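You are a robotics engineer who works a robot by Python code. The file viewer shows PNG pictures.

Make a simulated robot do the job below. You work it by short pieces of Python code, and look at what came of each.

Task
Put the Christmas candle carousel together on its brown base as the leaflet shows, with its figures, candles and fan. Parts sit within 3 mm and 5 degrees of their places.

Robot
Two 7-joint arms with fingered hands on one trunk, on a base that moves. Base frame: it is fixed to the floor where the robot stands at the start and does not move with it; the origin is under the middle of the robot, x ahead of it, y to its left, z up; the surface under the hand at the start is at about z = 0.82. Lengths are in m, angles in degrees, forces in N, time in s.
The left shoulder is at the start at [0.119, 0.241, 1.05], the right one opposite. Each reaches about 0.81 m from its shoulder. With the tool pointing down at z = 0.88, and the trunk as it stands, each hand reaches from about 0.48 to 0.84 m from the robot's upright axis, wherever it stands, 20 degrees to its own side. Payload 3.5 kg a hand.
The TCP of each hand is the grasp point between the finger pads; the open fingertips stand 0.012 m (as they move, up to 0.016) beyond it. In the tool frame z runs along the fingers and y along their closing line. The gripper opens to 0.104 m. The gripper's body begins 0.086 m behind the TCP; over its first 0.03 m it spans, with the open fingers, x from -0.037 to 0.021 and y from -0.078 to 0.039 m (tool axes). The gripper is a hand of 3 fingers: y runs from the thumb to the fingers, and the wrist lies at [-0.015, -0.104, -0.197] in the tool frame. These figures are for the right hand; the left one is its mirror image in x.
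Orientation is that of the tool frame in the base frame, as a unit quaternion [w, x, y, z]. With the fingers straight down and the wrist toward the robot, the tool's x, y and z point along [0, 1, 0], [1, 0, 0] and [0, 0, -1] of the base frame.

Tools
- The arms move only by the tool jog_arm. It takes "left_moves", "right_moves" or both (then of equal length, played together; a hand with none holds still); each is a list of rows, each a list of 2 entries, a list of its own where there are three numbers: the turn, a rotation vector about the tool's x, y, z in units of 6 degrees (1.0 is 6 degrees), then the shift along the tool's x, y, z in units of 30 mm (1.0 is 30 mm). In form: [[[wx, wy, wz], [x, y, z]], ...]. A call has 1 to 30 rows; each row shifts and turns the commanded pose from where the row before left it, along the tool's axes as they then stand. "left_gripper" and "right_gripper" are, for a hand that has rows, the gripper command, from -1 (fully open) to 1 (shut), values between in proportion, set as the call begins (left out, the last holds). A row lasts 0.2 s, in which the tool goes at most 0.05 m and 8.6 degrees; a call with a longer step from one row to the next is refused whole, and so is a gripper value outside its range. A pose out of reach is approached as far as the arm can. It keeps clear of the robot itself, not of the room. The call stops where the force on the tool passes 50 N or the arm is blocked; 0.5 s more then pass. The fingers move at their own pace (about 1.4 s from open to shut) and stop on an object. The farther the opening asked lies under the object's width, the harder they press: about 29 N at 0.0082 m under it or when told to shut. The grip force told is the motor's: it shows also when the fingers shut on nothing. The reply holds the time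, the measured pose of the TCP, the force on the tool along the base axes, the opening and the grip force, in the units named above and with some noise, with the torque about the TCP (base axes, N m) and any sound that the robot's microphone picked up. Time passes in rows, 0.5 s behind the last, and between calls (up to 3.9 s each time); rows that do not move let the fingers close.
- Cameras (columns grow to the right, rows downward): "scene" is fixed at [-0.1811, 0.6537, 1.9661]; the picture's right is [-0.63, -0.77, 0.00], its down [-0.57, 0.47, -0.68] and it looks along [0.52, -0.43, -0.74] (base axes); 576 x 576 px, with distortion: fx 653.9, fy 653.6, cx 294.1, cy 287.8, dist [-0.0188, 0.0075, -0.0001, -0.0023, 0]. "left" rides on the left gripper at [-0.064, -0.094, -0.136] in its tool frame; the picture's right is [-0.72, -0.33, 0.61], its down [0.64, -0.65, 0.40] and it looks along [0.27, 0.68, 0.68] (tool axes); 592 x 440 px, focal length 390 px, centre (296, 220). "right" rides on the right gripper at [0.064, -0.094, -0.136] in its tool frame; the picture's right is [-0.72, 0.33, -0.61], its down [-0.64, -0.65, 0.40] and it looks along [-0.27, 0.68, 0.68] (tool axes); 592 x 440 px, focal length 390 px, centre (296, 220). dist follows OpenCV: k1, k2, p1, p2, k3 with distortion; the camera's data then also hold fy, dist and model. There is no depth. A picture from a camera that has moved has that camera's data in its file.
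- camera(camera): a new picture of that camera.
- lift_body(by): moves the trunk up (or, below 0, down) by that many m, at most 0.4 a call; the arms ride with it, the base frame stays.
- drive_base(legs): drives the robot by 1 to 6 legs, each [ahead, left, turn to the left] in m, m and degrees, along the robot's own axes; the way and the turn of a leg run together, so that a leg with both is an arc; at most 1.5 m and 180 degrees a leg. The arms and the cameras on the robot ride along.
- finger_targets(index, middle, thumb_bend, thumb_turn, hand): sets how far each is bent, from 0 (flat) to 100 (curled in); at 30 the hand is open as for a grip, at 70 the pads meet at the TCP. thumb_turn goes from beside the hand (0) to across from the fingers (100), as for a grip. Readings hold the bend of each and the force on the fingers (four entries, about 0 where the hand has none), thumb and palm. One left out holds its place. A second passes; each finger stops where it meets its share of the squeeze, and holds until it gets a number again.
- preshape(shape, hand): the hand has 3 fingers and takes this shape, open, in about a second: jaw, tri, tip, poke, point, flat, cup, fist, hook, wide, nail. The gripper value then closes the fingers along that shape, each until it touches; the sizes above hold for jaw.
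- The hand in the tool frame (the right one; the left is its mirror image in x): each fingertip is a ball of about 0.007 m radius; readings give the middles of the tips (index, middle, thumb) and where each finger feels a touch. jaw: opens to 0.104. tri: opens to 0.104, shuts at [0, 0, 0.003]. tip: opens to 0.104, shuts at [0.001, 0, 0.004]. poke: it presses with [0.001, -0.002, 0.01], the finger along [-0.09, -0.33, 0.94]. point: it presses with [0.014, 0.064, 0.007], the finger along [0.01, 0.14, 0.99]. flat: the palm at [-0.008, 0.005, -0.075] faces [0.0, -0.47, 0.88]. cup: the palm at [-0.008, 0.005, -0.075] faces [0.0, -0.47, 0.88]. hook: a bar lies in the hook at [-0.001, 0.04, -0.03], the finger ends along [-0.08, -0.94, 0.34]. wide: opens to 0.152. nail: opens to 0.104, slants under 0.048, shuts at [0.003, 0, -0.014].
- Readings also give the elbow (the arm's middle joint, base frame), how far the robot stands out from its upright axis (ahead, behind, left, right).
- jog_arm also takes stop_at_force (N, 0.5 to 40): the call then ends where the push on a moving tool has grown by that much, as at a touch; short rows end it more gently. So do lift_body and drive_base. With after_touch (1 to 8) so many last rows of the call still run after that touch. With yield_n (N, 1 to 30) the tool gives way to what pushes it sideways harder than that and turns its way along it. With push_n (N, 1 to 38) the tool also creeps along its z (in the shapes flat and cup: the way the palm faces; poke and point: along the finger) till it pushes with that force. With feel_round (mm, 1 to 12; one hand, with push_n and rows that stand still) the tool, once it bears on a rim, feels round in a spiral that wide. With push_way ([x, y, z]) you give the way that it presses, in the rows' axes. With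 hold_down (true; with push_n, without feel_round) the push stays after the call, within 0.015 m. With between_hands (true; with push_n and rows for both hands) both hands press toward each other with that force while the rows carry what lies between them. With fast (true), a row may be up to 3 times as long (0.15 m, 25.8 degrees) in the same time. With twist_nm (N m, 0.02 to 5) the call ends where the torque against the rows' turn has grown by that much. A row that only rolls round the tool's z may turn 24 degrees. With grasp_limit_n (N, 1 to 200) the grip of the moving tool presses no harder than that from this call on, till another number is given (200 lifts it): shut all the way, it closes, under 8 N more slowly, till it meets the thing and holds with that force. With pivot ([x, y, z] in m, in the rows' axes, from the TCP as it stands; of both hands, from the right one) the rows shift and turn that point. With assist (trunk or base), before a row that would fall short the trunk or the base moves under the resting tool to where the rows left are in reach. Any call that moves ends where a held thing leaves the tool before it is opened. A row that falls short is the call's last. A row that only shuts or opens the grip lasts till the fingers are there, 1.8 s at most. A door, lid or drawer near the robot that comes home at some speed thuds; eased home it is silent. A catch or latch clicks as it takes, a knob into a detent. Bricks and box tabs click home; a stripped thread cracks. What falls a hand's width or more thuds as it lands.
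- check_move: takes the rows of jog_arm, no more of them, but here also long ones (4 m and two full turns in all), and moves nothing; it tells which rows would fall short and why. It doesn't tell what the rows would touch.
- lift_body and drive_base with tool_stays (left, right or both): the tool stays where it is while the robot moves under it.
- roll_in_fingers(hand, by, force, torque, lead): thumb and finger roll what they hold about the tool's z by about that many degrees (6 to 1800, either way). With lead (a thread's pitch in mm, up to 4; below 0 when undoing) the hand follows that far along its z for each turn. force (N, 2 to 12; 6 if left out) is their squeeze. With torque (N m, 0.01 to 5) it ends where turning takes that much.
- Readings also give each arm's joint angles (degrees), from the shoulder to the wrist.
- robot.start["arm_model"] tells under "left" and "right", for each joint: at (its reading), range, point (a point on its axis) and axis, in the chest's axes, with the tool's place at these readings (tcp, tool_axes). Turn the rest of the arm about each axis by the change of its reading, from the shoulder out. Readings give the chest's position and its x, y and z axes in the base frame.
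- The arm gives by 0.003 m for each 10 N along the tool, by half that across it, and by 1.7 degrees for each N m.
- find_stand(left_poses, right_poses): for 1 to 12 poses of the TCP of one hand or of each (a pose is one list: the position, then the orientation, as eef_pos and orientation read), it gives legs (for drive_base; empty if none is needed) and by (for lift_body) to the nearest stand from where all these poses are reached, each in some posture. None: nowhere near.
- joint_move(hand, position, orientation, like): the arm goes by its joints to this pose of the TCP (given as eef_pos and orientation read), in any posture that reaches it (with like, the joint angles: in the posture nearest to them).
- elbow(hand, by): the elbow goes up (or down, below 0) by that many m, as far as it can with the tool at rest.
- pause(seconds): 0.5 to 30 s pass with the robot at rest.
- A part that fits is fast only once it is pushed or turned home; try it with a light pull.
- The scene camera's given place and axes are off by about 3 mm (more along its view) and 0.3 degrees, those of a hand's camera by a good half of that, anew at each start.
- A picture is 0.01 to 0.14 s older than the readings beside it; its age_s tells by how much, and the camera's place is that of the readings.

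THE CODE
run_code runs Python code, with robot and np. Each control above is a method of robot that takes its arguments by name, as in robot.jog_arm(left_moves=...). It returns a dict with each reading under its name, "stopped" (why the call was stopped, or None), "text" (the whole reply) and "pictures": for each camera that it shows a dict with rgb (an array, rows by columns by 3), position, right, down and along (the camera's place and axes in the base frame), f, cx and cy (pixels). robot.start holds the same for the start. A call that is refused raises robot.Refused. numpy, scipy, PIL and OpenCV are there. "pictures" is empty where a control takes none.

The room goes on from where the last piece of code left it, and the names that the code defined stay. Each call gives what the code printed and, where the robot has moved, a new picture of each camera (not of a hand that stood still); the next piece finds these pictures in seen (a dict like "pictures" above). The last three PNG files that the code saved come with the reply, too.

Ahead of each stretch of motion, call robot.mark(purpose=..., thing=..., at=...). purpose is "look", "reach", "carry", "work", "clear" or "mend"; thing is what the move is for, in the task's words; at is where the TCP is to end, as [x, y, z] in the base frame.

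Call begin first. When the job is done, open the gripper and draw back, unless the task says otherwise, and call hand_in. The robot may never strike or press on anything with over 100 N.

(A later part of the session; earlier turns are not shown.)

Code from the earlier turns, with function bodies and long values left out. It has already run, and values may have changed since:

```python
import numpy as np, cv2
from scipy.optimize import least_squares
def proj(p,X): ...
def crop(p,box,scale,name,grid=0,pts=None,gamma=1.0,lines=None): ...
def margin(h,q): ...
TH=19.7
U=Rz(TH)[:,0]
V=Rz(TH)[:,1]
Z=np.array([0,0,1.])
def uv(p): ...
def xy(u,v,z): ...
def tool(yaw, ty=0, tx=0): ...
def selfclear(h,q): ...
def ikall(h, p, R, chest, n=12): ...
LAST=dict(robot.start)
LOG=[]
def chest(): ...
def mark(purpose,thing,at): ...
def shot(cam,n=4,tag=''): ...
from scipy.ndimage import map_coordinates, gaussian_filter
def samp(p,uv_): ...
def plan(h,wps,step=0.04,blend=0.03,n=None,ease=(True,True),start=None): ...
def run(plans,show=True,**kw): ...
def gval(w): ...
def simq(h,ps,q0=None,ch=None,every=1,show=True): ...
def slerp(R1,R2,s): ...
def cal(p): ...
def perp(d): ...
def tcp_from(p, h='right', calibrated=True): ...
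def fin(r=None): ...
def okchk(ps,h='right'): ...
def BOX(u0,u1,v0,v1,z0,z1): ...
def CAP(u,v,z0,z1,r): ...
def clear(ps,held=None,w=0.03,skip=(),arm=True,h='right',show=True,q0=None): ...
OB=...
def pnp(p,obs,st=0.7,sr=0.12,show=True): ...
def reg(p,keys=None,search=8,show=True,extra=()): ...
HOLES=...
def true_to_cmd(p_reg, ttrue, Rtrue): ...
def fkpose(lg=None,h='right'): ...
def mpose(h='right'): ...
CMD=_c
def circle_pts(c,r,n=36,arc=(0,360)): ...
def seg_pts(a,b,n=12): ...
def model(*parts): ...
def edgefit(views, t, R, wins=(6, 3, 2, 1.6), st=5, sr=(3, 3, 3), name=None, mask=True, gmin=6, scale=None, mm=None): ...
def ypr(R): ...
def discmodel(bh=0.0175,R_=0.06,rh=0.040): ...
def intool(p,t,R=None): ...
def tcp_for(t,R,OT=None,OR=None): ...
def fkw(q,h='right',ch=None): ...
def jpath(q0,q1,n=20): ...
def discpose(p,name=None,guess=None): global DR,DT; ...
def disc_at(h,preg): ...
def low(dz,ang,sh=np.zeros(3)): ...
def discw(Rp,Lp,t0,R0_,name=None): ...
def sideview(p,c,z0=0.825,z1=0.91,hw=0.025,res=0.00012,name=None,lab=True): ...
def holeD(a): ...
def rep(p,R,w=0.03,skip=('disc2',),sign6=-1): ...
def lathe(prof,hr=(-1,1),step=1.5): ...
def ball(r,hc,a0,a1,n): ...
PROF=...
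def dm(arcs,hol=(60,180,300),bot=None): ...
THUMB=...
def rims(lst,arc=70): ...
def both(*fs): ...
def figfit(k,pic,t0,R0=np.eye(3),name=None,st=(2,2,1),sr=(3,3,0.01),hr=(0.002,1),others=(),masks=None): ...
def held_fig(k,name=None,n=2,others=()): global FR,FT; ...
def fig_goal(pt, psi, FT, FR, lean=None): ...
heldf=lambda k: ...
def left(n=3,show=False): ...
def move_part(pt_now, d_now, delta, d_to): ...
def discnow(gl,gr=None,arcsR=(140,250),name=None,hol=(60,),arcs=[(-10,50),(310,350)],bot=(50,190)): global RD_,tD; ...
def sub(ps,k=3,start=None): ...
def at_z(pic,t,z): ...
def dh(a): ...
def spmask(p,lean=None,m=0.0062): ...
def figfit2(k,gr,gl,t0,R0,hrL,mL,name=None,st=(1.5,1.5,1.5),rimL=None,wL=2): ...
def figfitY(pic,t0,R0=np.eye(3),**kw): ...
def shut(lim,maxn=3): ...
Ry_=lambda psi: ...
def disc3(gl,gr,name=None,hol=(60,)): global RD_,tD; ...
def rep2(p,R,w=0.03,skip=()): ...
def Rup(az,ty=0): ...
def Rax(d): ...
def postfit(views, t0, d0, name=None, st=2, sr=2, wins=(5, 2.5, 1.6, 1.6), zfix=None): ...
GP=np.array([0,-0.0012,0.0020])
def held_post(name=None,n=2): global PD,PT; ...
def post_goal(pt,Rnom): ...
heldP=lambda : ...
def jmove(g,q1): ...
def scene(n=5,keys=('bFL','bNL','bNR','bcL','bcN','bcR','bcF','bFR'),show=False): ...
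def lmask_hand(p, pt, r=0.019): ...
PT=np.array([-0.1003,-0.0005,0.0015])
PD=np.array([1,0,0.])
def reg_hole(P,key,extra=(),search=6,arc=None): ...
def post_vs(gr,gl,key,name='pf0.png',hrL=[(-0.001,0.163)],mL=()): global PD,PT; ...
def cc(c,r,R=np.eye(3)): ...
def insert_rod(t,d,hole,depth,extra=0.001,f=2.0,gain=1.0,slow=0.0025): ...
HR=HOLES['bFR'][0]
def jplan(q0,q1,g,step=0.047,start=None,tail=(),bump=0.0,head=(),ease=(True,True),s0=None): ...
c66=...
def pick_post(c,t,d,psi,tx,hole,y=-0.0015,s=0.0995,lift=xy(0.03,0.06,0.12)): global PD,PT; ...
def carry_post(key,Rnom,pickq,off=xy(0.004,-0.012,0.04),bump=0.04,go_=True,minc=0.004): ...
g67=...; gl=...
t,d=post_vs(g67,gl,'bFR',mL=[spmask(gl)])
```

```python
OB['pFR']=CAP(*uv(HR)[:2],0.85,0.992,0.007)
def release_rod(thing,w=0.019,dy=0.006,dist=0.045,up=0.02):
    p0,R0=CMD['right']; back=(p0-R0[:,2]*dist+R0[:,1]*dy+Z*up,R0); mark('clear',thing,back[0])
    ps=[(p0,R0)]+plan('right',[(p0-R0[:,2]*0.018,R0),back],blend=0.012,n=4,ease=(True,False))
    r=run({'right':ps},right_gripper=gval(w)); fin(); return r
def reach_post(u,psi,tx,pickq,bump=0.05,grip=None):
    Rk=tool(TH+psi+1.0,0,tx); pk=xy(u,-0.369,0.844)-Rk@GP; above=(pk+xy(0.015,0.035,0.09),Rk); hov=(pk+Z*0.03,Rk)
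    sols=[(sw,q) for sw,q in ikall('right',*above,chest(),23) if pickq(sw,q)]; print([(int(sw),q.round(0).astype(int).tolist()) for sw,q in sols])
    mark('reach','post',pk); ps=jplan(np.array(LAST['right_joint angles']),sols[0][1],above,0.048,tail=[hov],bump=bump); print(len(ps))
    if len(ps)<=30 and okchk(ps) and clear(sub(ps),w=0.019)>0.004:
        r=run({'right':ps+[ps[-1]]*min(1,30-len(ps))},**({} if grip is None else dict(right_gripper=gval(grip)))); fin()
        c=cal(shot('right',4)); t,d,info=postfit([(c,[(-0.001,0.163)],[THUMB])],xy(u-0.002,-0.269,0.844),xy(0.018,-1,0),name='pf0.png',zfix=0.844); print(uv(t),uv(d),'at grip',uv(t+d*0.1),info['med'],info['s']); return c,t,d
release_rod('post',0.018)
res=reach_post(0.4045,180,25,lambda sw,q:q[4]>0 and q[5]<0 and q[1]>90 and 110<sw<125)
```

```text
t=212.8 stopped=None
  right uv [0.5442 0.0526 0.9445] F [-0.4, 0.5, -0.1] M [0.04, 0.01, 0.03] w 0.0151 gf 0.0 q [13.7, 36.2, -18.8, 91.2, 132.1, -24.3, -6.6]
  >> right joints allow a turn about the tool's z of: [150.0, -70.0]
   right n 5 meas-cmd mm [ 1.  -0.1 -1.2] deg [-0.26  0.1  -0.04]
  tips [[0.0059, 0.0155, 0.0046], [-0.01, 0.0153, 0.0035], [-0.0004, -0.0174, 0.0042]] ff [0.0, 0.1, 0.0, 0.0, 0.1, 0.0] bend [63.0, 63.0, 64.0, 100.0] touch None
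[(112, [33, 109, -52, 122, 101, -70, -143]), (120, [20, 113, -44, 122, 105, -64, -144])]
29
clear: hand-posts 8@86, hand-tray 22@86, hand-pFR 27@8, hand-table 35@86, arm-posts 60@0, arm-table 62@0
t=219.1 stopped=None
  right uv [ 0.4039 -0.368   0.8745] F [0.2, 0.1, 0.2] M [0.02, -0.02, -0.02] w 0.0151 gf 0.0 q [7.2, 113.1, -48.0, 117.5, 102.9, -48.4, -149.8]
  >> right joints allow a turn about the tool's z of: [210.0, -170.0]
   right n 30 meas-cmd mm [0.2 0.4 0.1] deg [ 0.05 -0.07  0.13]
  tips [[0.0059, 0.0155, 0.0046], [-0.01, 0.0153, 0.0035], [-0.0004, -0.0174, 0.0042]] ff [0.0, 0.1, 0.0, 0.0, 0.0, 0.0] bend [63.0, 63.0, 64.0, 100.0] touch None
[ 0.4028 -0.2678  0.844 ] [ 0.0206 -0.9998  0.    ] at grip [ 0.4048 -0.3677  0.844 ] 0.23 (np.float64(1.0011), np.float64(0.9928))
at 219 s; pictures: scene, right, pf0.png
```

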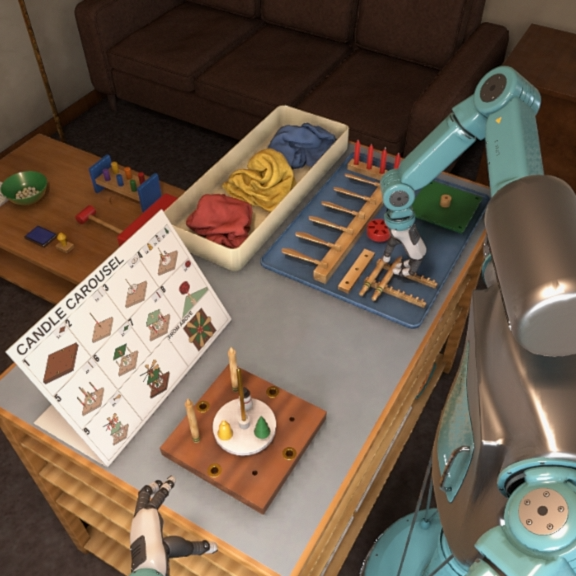

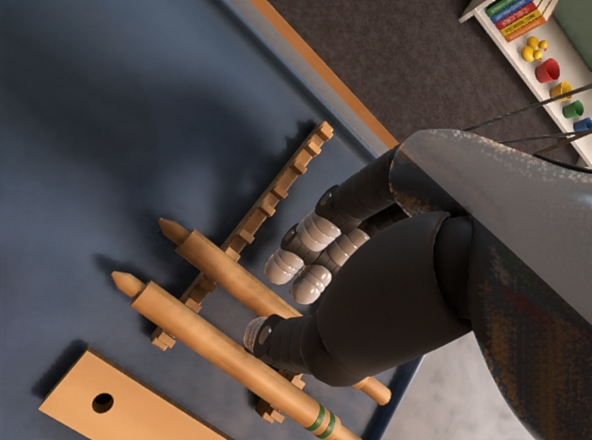

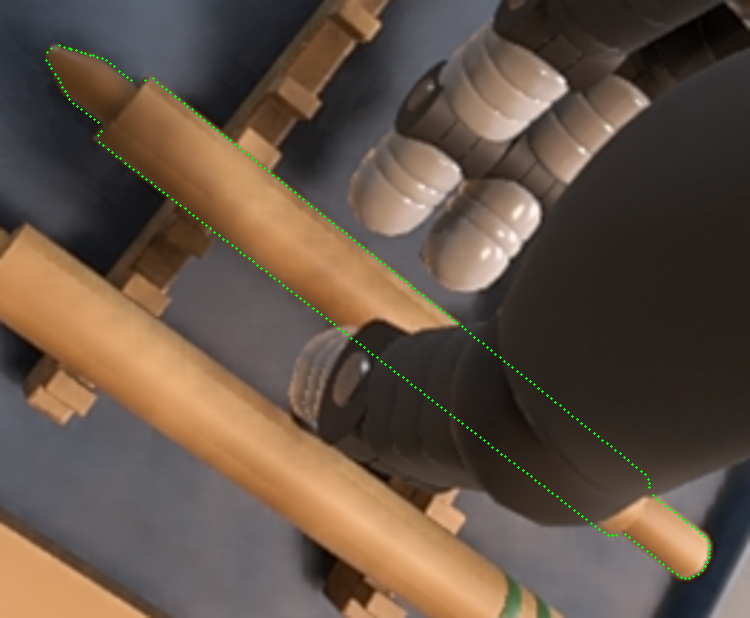

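```python
HN=HOLES['bNR'][0]
ok=pick_post(*res,180,25,HN,y=-0.0015,lift=xy(0.01,0.03,0.09))
OB['posts']=BOX(0.428,0.444,-0.432,-0.268,0.825,0.851)
if ok:
    for az in (100,110,120):
        R=Rup(az); p=HN+Z*0.078-R@GP
        print(az,[(int(sw),q.round(0).astype(int).tolist(),round(selfclear('right',q),2)) for sw,q in ikall('right',p,R,chest(),12) if q[1]<90 and margin('right',q).min()>10 and q[4]>0 and 10<sw<70]); clear([(p,R)],w=0.03,arm=False)
    carry_post('bNR',Rup(110),lambda sw,q:q[4]>0 and q[5]<0 and 29<sw<40,go_=False)
```

```text
[ -1.8999   2.0996 -30.7116]
t=220.9 stopped=None
  right uv [ 0.4012 -0.3671  0.8454] F [-0.5, 0.3, -0.1] M [-0.01, 0.03, 0.01] w 0.0151 gf 0.0 q [4.4, 107.7, -46.9, 115.2, 97.6, -48.0, -146.8]
  >> right joints allow a turn about the tool's z of: [180.0, -150.0]
   right n 7 meas-cmd mm [0.2 0.1 1. ] deg [ 0.06 -0.08  0.16]
  tips [[0.0059, 0.0155, 0.0046], [-0.01, 0.0153, 0.0035], [-0.0004, -0.0174, 0.0042]] ff [0.0, 0.1, 0.1, 0.1, 0.0, 0.0] bend [63.0, 63.0, 64.0, 100.0] touch None
axis [-0.5726 -0.3121  2.468 ] [57.2957  0.0708 -0.0043] 0.28 (np.float64(1.0062), np.float64(1.0152))
t=222.1 stopped=None
  right uv [ 0.4015 -0.367   0.8449] F [1.0, 1.1, 0.7] M [0.01, -0.01, -0.02] w 0.0078 gf 5.1 q [4.4, 107.6, -46.8, 115.1, 97.5, -48.0, -146.7]
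  >> right joints allow a turn about the tool's z of: [180.0, -150.0]
   right n 2 meas-cmd mm [0.8 0.2 0.7] deg [ 0.08 -0.12  0.09]
  tips [[0.0061, 0.0114, 0.0049], [-0.0103, 0.0128, 0.004], [0.0004, -0.0132, 0.0026]] ff [4.5, 1.6, 0.1, 0.1, 6.7, 0.0] bend [67.0, 67.0, 67.0, 100.0] touch [[0.0059, 0.0055, 0.0027], [-0.011, 0.0061, 0.0018], [0.0002, -0.0079, 0.0017]]
t=223.9 stopped=None
  right uv [ 0.4114 -0.3357  0.9341] F [0.7, 0.1, 0.6] M [-0.03, -0.01, 0.01] w 0.008 gf 5.0 q [10.9, 119.6, -40.8, 123.2, 109.6, -55.3, -147.3]
  >> right joints allow a turn about the tool's z of: [190.0, -70.0]
   right n 7 meas-cmd mm [ 0.1  0.1 -0.6] deg [ 0.04 -0.13  0.12]
  tips [[0.0061, 0.0114, 0.0049], [-0.011, 0.0117, 0.0036], [0.0004, -0.0132, 0.0026]] ff [4.5, 1.9, 0.0, 0.0, 6.3, 0.1] bend [67.0, 67.0, 67.0, 100.0] touch [[0.0052, 0.006, 0.0038], [-0.011, 0.0058, 0.0023], [0.0004, -0.0082, 0.002]]
axis at x=0 (mm) [0.  0.6 2.6] tip [-99.4   1.5  -0.9] dir deg [-0.5  2. ] 0.2 [0.05 0.07 0.24 0.73 1.64 0.05]
100 [(15, [-11, 11, -6, 113, 93, -31, 7], np.float64(0.05)), (30, [-9, 23, -15, 113, 105, -18, 2], np.float64(0.08)), (45, [-4, 34, -27, 113, 149, -7, -34], np.float64(0.11)), (60, [4, 44, -41, 113, 61, 11, 60], np.float64(0.13))]
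clear: hand-table 39@0, hand-disc2 41@0, hand-tree 44@0, hand-treeb 46@0, hand-snow 46@0, hand-snowb 51@0
110 [(15, [-6, 11, -2, 108, 96, -45, 6], np.float64(0.05)), (30, [-4, 23, -12, 108, 107, -33, 2], np.float64(0.08)), (45, [0, 34, -23, 108, 126, -22, -10], np.float64(0.11))]
clear: hand-table 39@0, hand-snow 39@0, hand-tree 40@0, hand-disc2 41@0, hand-treeb 43@0, hand-snowb 45@0
120 [(15, [1, 11, 0, 101, 98, -58, 6], np.float64(0.06)), (30, [2, 23, -11, 101, 110, -46, 2], np.float64(0.08)), (45, [6, 33, -22, 101, 125, -36, -6], np.float64(0.11)), (60, [13, 43, -37, 101, 148, -27, -23], np.float64(0.13))]
clear: hand-snow 33@0, hand-tree 37@0, hand-table 39@0, hand-snowb 39@0, hand-disc2 39@0, hand-treeb 40@0
[(30, [-5, 24, -6, 118, 97, -35, 21]), (37, [-4, 30, -11, 118, 103, -28, 18])]
0 [ 0.411 -0.327  0.93 ] [  10.  118.  -40.  123.  110.  -55. -144.] err 0.000 self 0.164 elbow [ 0.25 -0.43  1.34]
5 [ 0.399 -0.214  0.898] [   3.  103.  -28.  124.  114.  -48. -108.] err 0.000 self 0.176 elbow [ 0.27 -0.45  1.27]
10 [ 0.376 -0.102  0.897] [  2.  82. -19. 125. 108. -46. -68.] err 0.000 self 0.177 elbow [ 0.27 -0.45  1.16]
15 [ 0.362 -0.009  0.921] [  6.  68. -24. 125. 107. -36. -36.] err 0.000 self 0.166 elbow [ 0.26 -0.43  1.09]
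20 [0.369 0.054 0.955] [  6.  57. -27. 123. 112. -23. -12.] err 0.000 self 0.153 elbow [ 0.25 -0.4   1.04]
25 [0.398 0.083 0.987] [  2.  45. -25. 119. 126. -14.  -0.] err 0.000 self 0.132 elbow [ 0.22 -0.37  0.99]
27 [0.398 0.095 0.957] [  0.  37. -24. 113. 127. -18.  -5.] err 0.000 self 0.115 elbow [ 0.19 -0.34  0.96]
0 [0.398 0.095 0.927] [ -2.  31. -21. 107. 127. -24. -11.] err 0.000 self 0.103 elbow [ 0.18 -0.33  0.95]
clear: held-base 6@83, held-disc2 7@83, held-table 34@83, held-tray 38@19, hand-posts 48@13, held-treeb 48@83
clear: hand-table 32@0, arm-table 34@0, hand-disc2 40@0, hand-tree 43@0, hand-snow 44@0, arm-tray 45@0
28 True
at 224 s; pictures: scene, right, pf0.png, pf1.png
```

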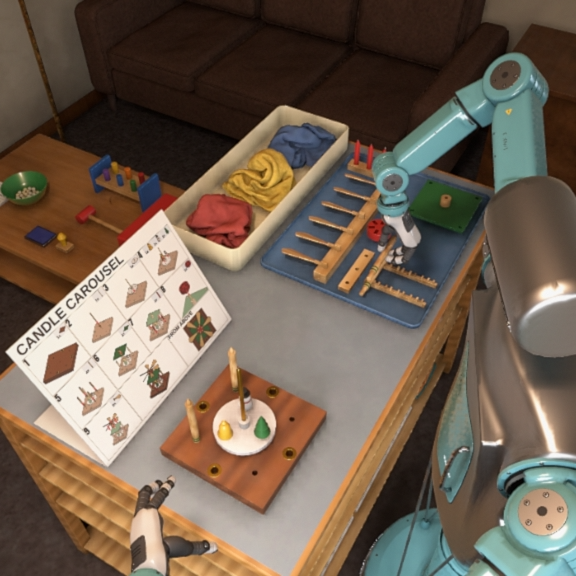

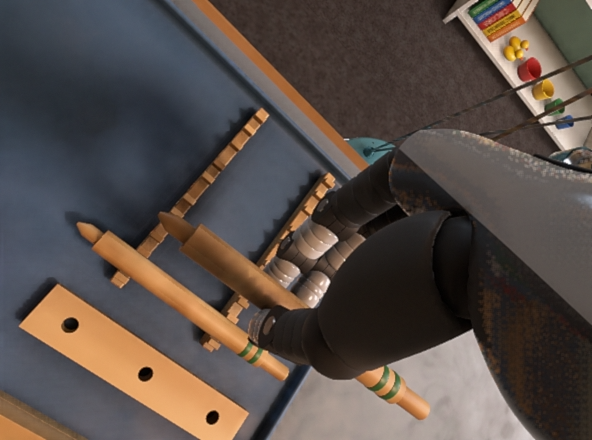

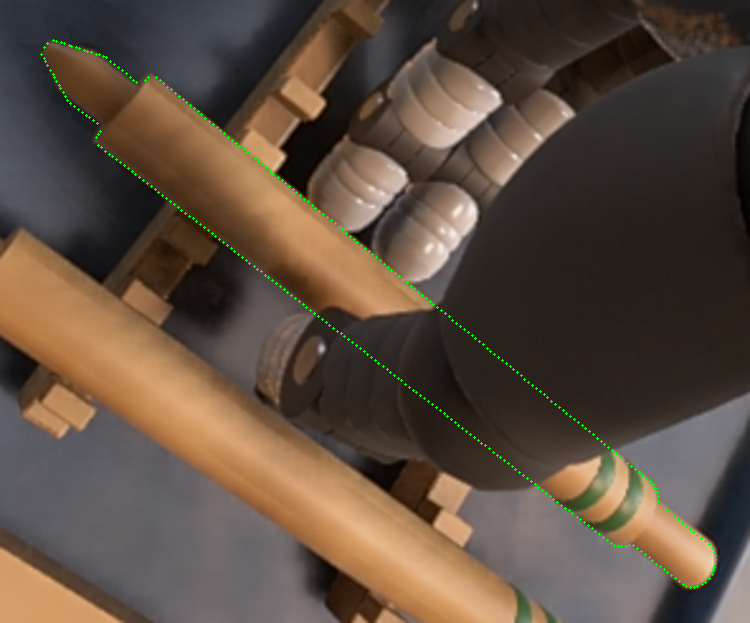

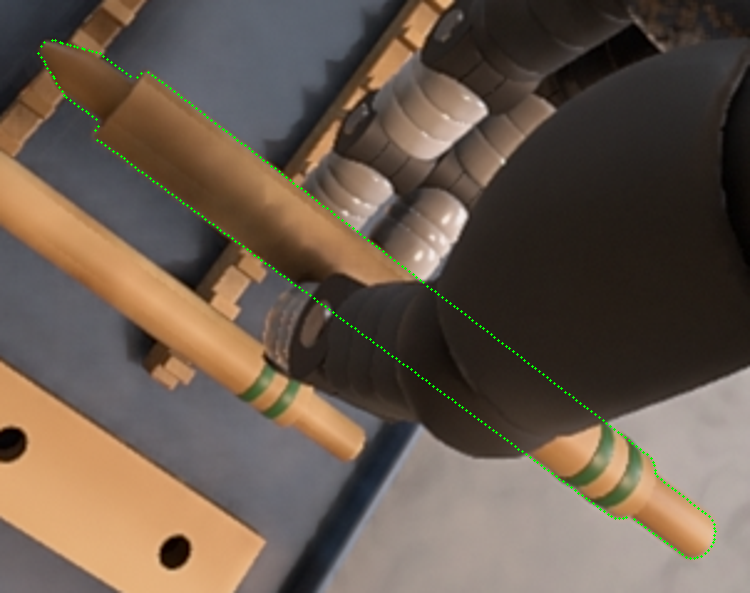

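```python
if carry_post('bNR',Rup(106),lambda sw,q:q[4]>0 and q[5]<0 and 29<sw<40,bump=0.06):
    R69=shot('right',3); gl=left(); g69=reg_hole(R69,'bNR')
    t,d=post_vs(g69,gl,'bNR'); sideview(gl,HN,0.84,0.885,res=0.00006,name='sv0.png')
    crop(g69,(380,370,460,440),10,'r63.png',lines=[proj(g69,cc(HN,0.005)),proj(g69,cc(t+d*0.001,0.0047,Rax(d)))])
```

```text
[(30, [-7, 24, -7, 121, 93, -29, 23]), (37, [-6, 30, -12, 121, 98, -23, 22])]
0 [ 0.411 -0.327  0.931] [  10.  118.  -40.  123.  110.  -55. -144.] err 0.000 self 0.164 elbow [ 0.25 -0.43  1.34]
5 [ 0.397 -0.211  0.909] [   4.  106.  -28.  126.  116.  -46. -108.] err 0.000 self 0.175 elbow [ 0.27 -0.44  1.28]
10 [ 0.372 -0.098  0.914] [ -1.  85. -17. 129. 110. -43. -66.] err 0.000 self 0.179 elbow [ 0.27 -0.45  1.18]
15 [ 0.358 -0.004  0.936] [  5.  69. -23. 129. 103. -33. -30.] err 0.000 self 0.168 elbow [ 0.26 -0.43  1.1 ]
20 [0.366 0.059 0.965] [  6.  59. -28. 126. 103. -18.  -3.] err 0.000 self 0.155 elbow [ 0.25 -0.41  1.04]
25 [0.398 0.083 0.988] [ -1.  44. -24. 121. 117. -10.   6.] err 0.000 self 0.129 elbow [ 0.2  -0.37  0.99]
27 [0.398 0.095 0.957] [ -3.  34. -21. 115. 118. -16.   0.] err 0.000 self 0.108 elbow [ 0.17 -0.34  0.96]
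0 [0.398 0.095 0.927] [ -5.  27. -17. 109. 120. -23.  -7.] err 0.000 self 0.094 elbow [ 0.15 -0.32  0.94]
clear: held-base 6@83, held-disc2 7@83, held-table 34@83, held-treeb 48@83, held-tray 50@18, hand-tree 50@83
clear: hand-table 32@0, arm-table 34@0, hand-disc2 41@0, hand-tree 44@0, hand-treeb 46@0, hand-snow 47@0
28 True
t=230.0 stopped=None
  right uv [0.3976 0.0951 0.9572] F [0.5, 0.5, 0.4] M [0.0, 0.03, 0.01] w 0.007 gf 5.2 q [-3.7, 34.1, -21.3, 115.1, 119.2, -15.3, -0.8]
  >> right joints allow a turn about the tool's z of: [190.0, -170.0]
   right n 30 meas-cmd mm [-0.5 -0.9 -0.3] deg [-0.01  0.02 -0.08]
  tips [[0.0062, 0.0109, 0.0044], [-0.0113, 0.0122, 0.0041], [0.0004, -0.0132, 0.0026]] ff [4.7, 1.6, 0.0, 0.1, 6.3, 0.0] bend [66.0, 66.0, 67.0, 100.0] touch [[0.0048, 0.0054, 0.0028], [-0.0108, 0.0067, 0.003], [-0.0001, -0.0079, 0.0019]]
   hole px [433.2 418.5] 0.07 0.86  pnp right 1 [ 0.38 -0.53  0.13  0.01  0.01 -0.01] res [0.]
tip-hole [-0.58  1.11  8.68] lean [-0.4 -1.9] in tool [-99.3   1.7   0.8] [-1.3  0.3] 0.26
at 230 s; pictures: scene, right, pf0.png, sv0.png, r63.png
```

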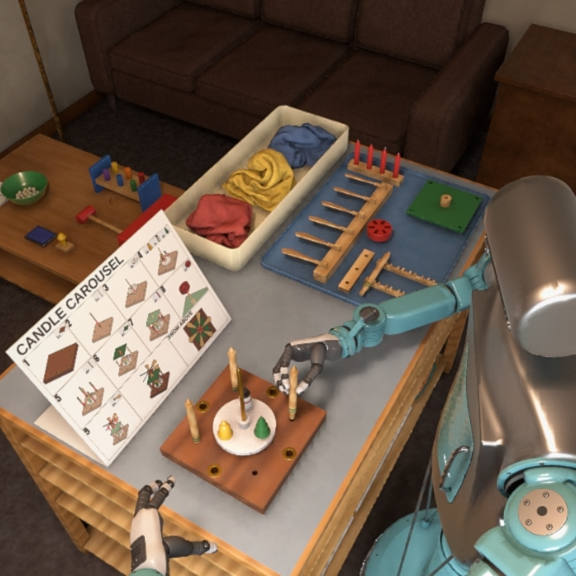

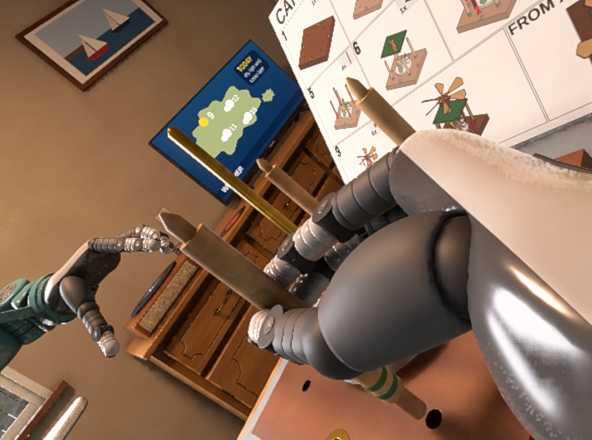

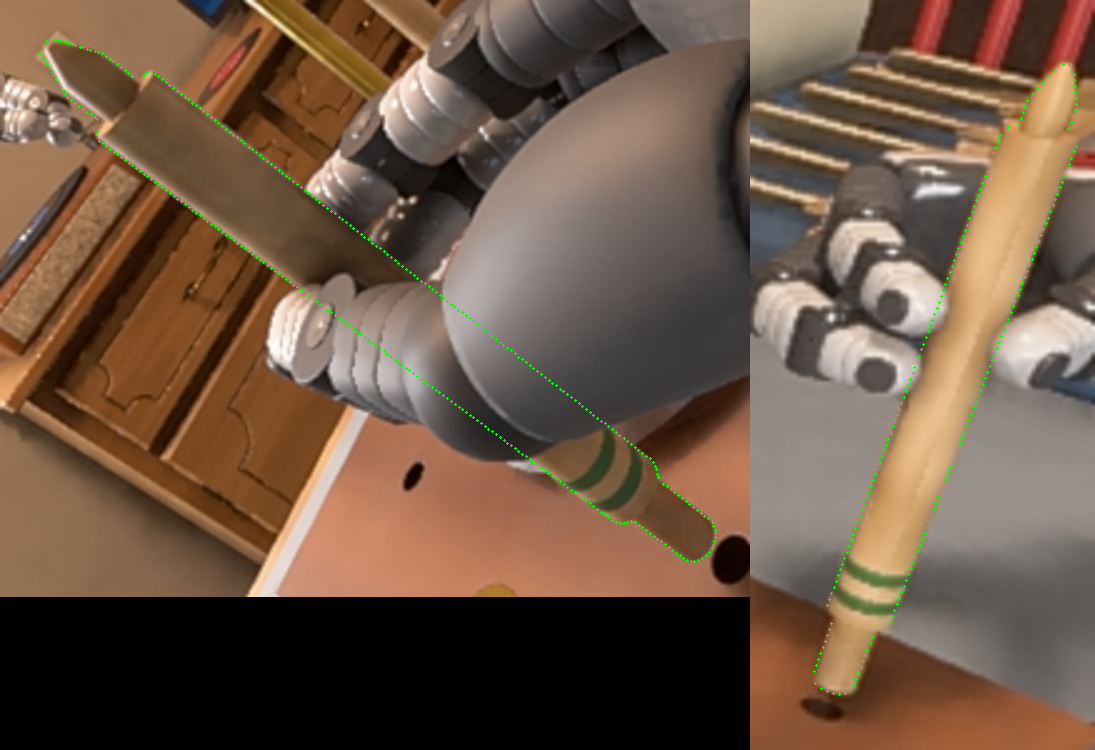

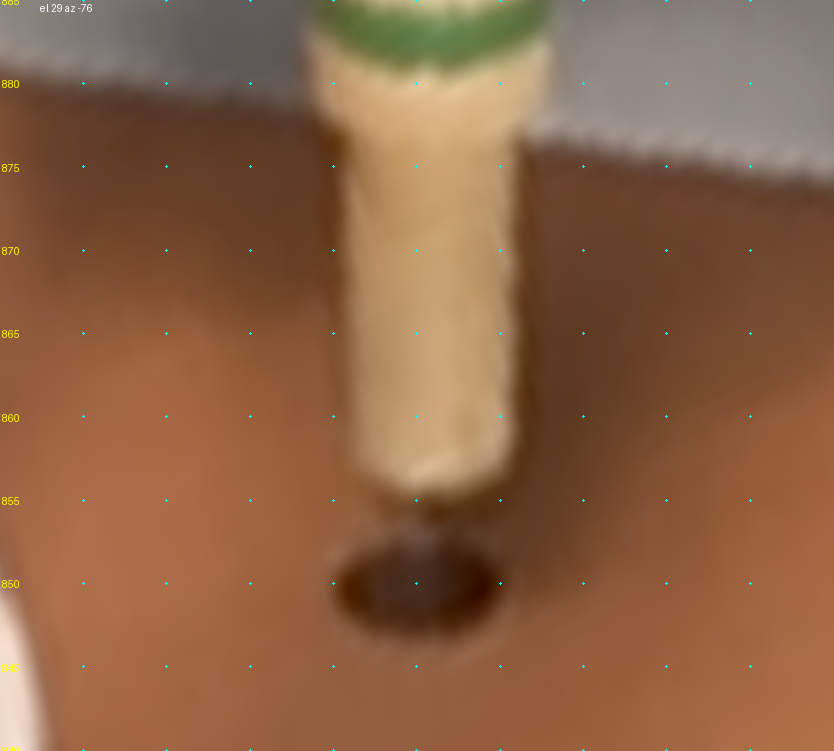

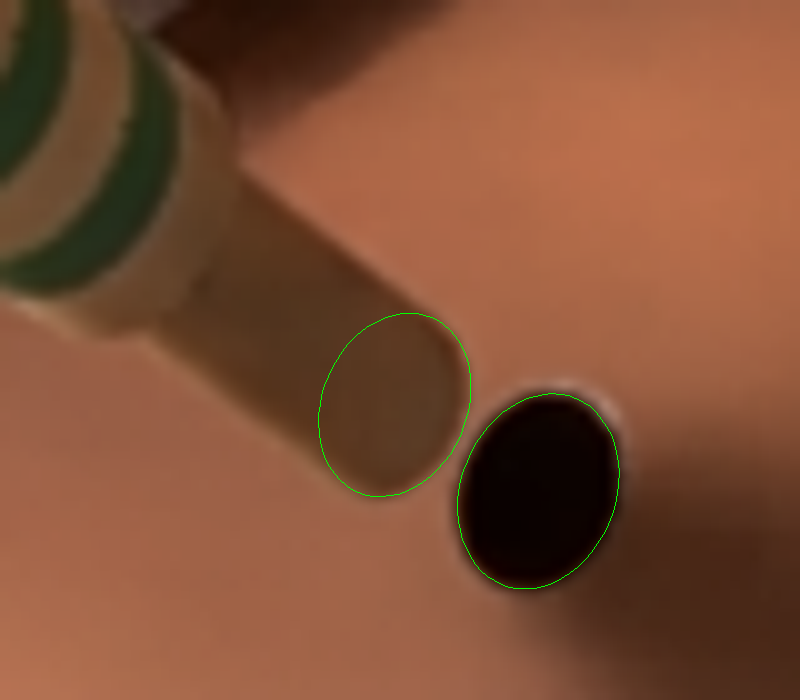

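```python
t=HN+xy(-0.00105,0.0009,0.0087); d=Z+np.radians(1)*xy(-0.3,-1.4,0); d/=np.linalg.norm(d)
z0=mpose()[0][2]; r=insert_rod(t,d,HN,0.0215,extra=0.0008); print('went',(z0-mpose()[0][2])*1000)
gl=left(); sideview(gl,HN,0.84,0.885,res=0.00006,name='sv.png')
```

```text
t=232.2 stopped=stopped in row 8 (right hand): the force on the tool changed by as much as was asked; the commanded pose now lies on the row's line, as far along as the tool got
  right uv [0.3982 0.0965 0.9473] F [0.1, 0.0, 1.7] M [0.01, -0.02, -0.01] w 0.0066 gf 5.2 q [-2.7, 34.9, -22.9, 114.2, 118.1, -14.3, 0.3]
  >> right joints allow a turn about the tool's z of: [10.0, -170.0] | stopped in row 8 (right hand): the force on the tool changed by as much as was asked; the commanded pose now lies on the row's line, as far along as the tool got
   right n 16 meas-cmd mm [-1.  -0.2 21.5] deg [-0.04  0.02 -0.06]
   (resync)
  tips [[0.0063, 0.0103, 0.004], [-0.0113, 0.0122, 0.0041], [-0.0015, -0.0141, 0.0023]] ff [4.2, 1.9, 0.0, 0.0, 6.1, 0.0] bend [67.0, 66.0, 67.0, 100.0] touch [[0.0048, 0.0053, 0.003], [-0.0113, 0.0054, 0.0033], [-0.0019, -0.0084, 0.0033]]
went 9.206504602291886
at 232 s; pictures: scene, right, sv.png
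```

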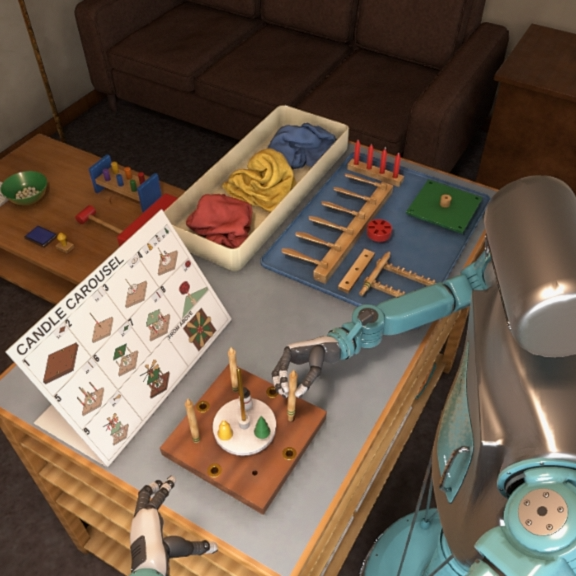

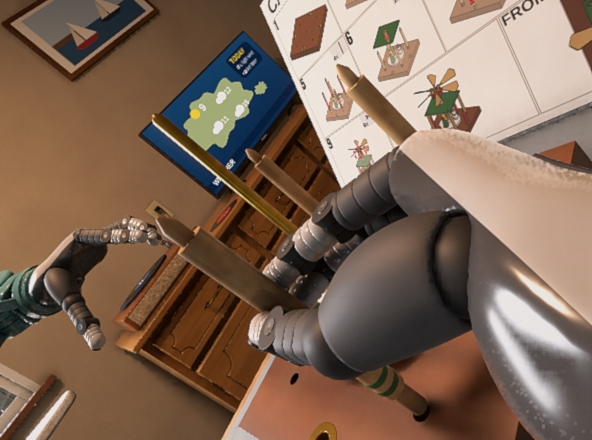

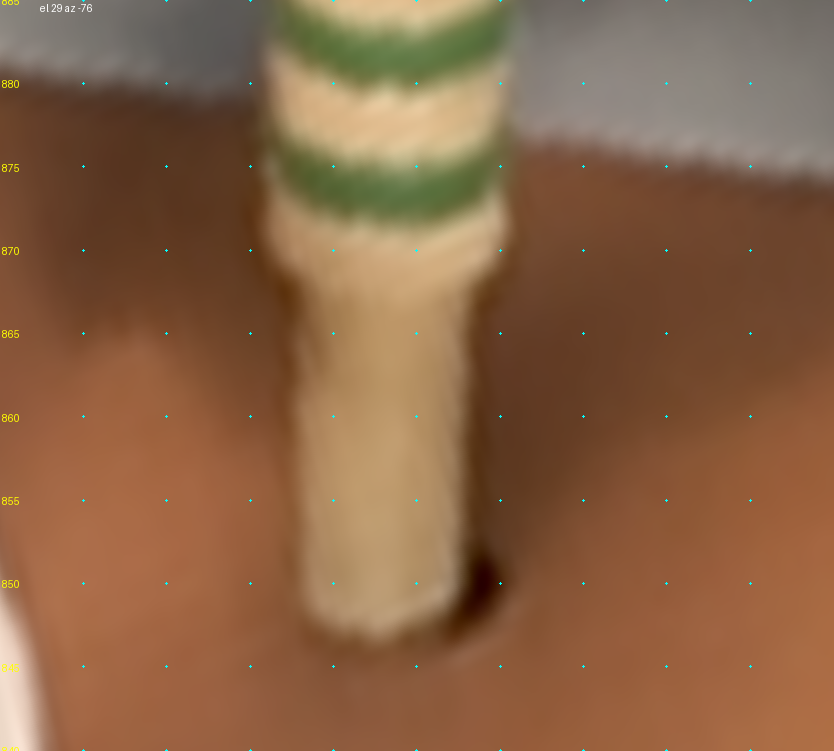

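```python
R70=shot('right',3); c70=cal(R70)
g70=reg(R70,['bNL','bcN'],search=5)
t,d=post_vs(g70,gl,'bNR')
crop(g70,(380,370,460,440),10,'r63.png',lines=[proj(g70,cc(HN,0.005)),proj(g70,cc(t+d*0.001,0.0047,Rax(d)))])
for l in LOG[-2:]:
    p,R=fkpose(l); print(uv(p)*1000,uv(p+R@np.array([-0.099,0.0015,0.001]))*1000,l['right_fingertips'])
```

```text
['bNL']  pnp right 1 [ 0.08 -0.26  0.1   0.05  0.01 -0.01] res [0.]
tip-hole [ 2.37  1.38 -0.13] lean [-1.7  -0.89] in tool [-99.4   4.2   1.1] [-3.   0.3] 0.26
[396.7157  94.0315 956.3797] [396.1235  98.4306 857.4628] [[0.0062, 0.0109, 0.0044], [-0.0113, 0.0122, 0.0041], [0.0004, -0.0132, 0.0026]]
[397.8904  96.297  947.5466] [396.7441  98.2719 848.5565] [[0.0063, 0.0103, 0.004], [-0.0113, 0.0122, 0.0041], [-0.0015, -0.0141, 0.0023]]
at 232 s; pictures: pf0.png, r63.png
```

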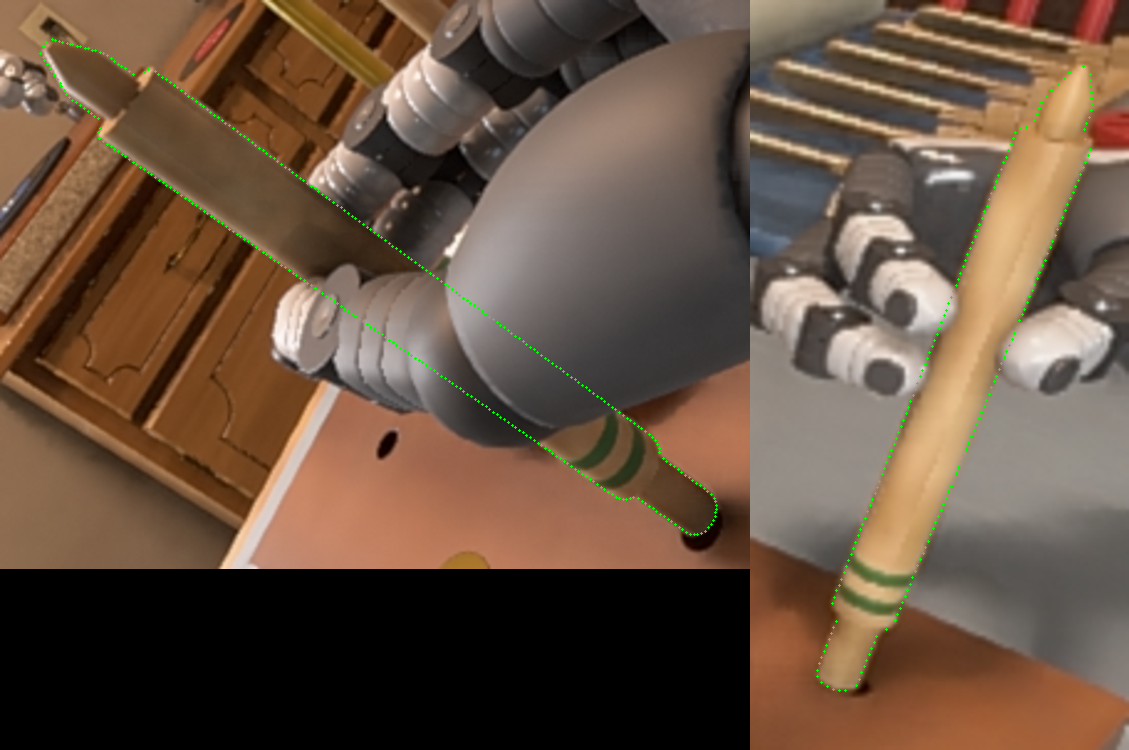

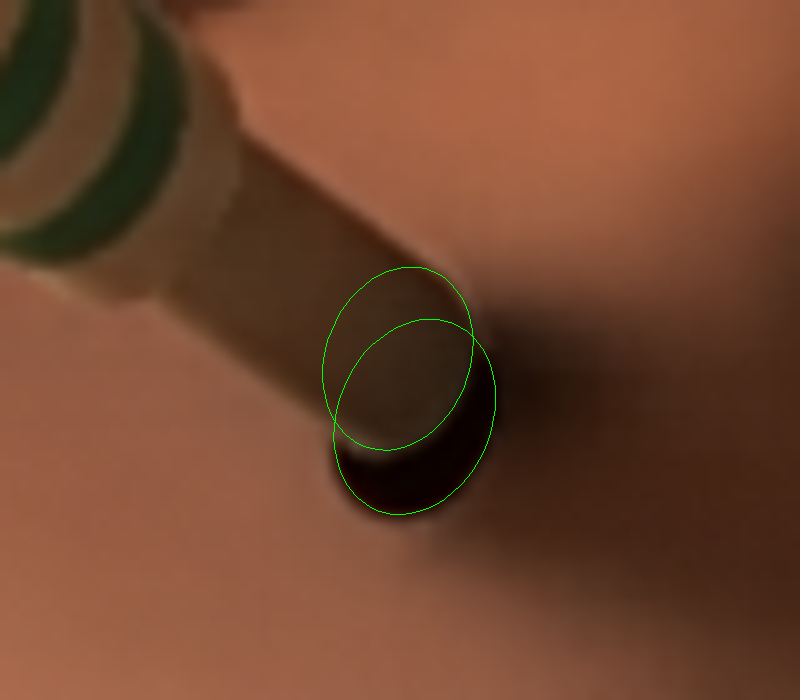

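```python
mark('mend','post',HN+Z*0.079)
t=HN+xy(0.0021,0.0012,0); d=Z+np.radians(1)*xy(-1.6,-0.6,0); d/=np.linalg.norm(d)
g=move_part(t,d,HN+Z*0.0018-t,Z); p0,R0=CMD['right']
r=run({'right':[(p0+Z*0.0015,R0),((p0+g[0])/2+Z*0.001,slerp(R0,g[1],0.5)),g,g,g]}); fin()
R71=shot('right',3); gl=left(); g71=reg(R71,['bNL'],search=5)
t,d=post_vs(g71,gl,'bNR'); sideview(gl,HN,0.84,0.885,res=0.00006,name='sv0.png')
crop(g71,(380,370,460,440),10,'r63.png',lines=[proj(g71,cc(HN,0.005)),proj(g71,cc(t+d*0.001,0.0047,Rax(d)))])
```

```text
t=233.3 stopped=None
  right uv [0.3989 0.0964 0.9499] F [-0.4, -0.2, -0.7] M [-0.01, -0.02, -0.01] w 0.0059 gf 4.6 q [-1.5, 37.3, -24.9, 114.9, 117.9, -12.0, 3.5]
  >> right joints allow a turn about the tool's z of: [190.0, -180.0]
   right n 5 meas-cmd mm [ 0.6 -0.3 -0.1] deg [ 0.13 -0.02 -0.06]
  tips [[0.0058, 0.0101, 0.0051], [-0.0113, 0.0122, 0.0041], [-0.001, -0.0145, 0.0037]] ff [4.4, 1.8, 0.1, 0.1, 6.2, 0.0] bend [67.0, 66.0, 68.0, 100.0] touch [[0.0058, 0.0048, 0.0033], [-0.0103, 0.006, 0.0029], [0.0001, -0.0078, 0.0024]]
  ['bNL']  pnp right 1 [ 0.13 -0.69  0.25  0.13  0.02 -0.01] res [0.1]
tip-hole [-0.36  1.24  1.02] lean [ 0.57 -0.64] in tool [-99.1   2.8   1.2] [-2.4 -0.1] 0.28
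at 233 s; pictures: scene, pf0.png, sv0.png, r63.png
```

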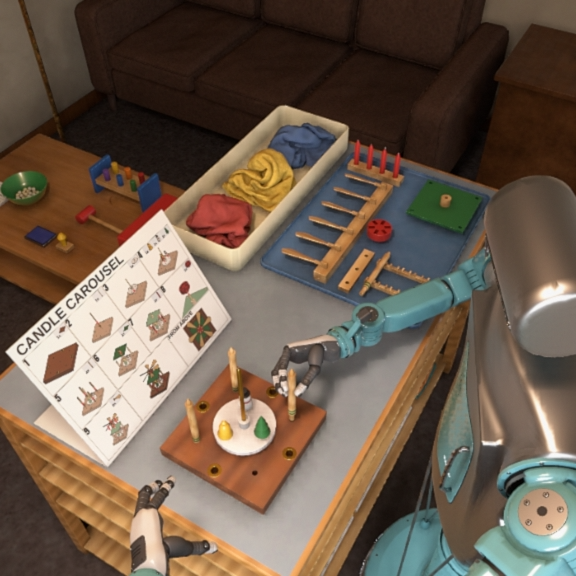

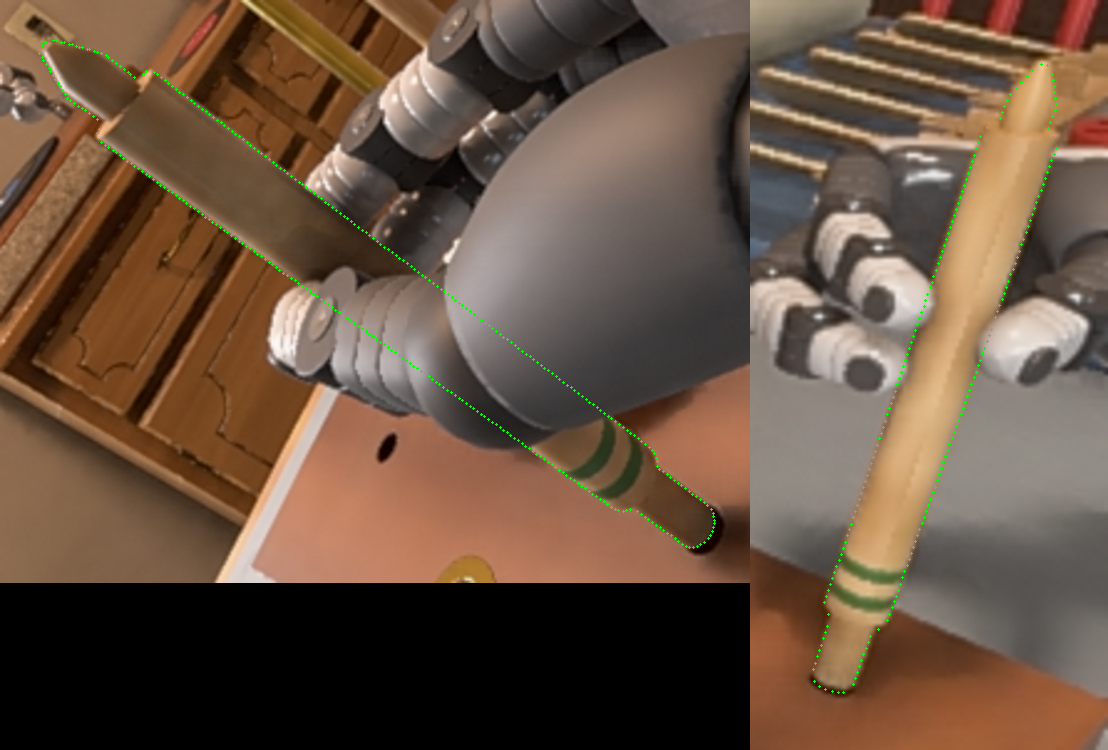

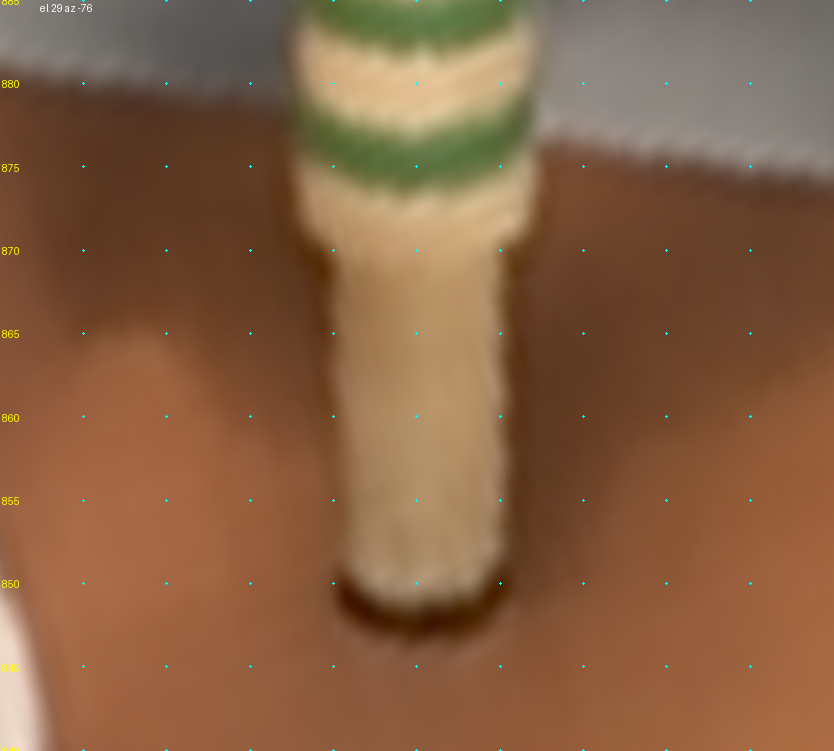

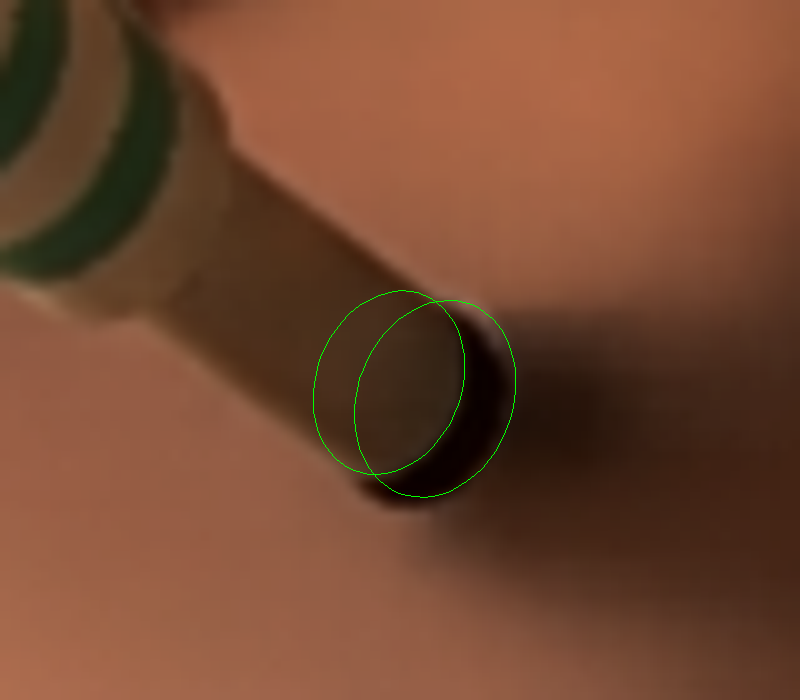

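```python
def reg_arc(P,key,c=None,half=75):
    c=c or cal(P); X_,r_=HOLES[key]; e1,e2=perp(Z); w=c['position']-X_; a0=np.degrees(np.arctan2(w@e2,w@e1))
    th=np.radians(np.linspace(a0-half,a0+half,30)); Pc=X_+r_*(np.cos(th)[:,None]*e1+np.sin(th)[:,None]*e2); T=-np.sin(th)[:,None]*e1+np.cos(th)[:,None]*e2
    px=proj(c,Pc); tg=proj(c,Pc+1e-4*T)-px; nn=np.c_[tg[:,1],-tg[:,0]]; nn/=np.linalg.norm(nn,axis=1,keepdims=True); c0=proj(c,X_)[0]; nn*=np.sign(((px-c0)*nn).sum(1))[:,None]; x=np.zeros(2)
    for win in (4,2.5,2):
        s=np.linspace(-win,win,41); lum=samp(c,px[:,None]+x+nn[:,None]*s[None,:,None]).sum(2); g=np.gradient(gaussian_filter(lum,(0,1.5)),axis=1); w_=np.clip(g-0.6*g.max(1,keepdims=True),0,None); e=(w_*s).sum(1)/(w_.sum(1)+1e-9)
        x=x+least_squares(lambda d:nn@d-e,np.zeros(2),loss='cauchy',f_scale=0.4).x
    print('   arc shift',x.round(2),end=''); return pnp(c,[(X_,c0+x,0.1)],st=1.0,sr=0.05)
g71=reg_arc(R71,'bNR'); t,d=post_vs(g71,gl,'bNR')
crop(g71,(380,370,460,440),10,'r63.png',lines=[proj(g71,cc(HN,0.005)),proj(g71,cc(t+d*0.001,0.0047,Rax(d)))])
if np.abs(uv(t-HN)[:2]).max()<0.0011:
    mark('carry','post',HN+Z*0.079); z0=mpose()[0][2]; r=insert_rod(t,d,HN,0.0215,extra=0.0008); print('went',(z0-mpose()[0][2])*1000)
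    gl=left(); sideview(gl,HN,0.84,0.885,res=0.00006,name='sv.png')
```

```text
arc shift [-1.38  3.78]  pnp right 1 [ 0.81 -1.69  0.39  0.01  0.01 -0.01] res [0.]
tip-hole [0.16 0.22 1.07] lean [ 0.56 -0.95] in tool [-98.9   2.4   0.7] [-2.5 -0.4] 0.33
t=236.0 stopped=None
  right uv [0.399  0.097  0.9266] F [0.0, 0.4, 0.2] M [-0.01, 0.01, 0.02] w 0.0058 gf 5.2 q [-3.3, 32.8, -22.4, 111.0, 117.8, -16.5, -1.3]
  >> right joints allow a turn about the tool's z of: [10.0, -170.0]
   right n 12 meas-cmd mm [ 0.5 -0.8  0.1] deg [ 0.19 -0.04  0.03]
  tips [[0.0058, 0.0101, 0.0051], [-0.0113, 0.0122, 0.0041], [0.0001, -0.0133, 0.0036]] ff [4.4, 1.9, 0.0, 0.1, 6.1, 0.0] bend [67.0, 66.0, 68.0, 100.0] touch [[0.0061, 0.0053, 0.0035], [-0.0119, 0.0055, 0.0026], [0.0004, -0.0079, 0.0039]]
went 23.18109335660312
at 236 s; pictures: scene, right, pf0.png, r63.png, sv.png
```

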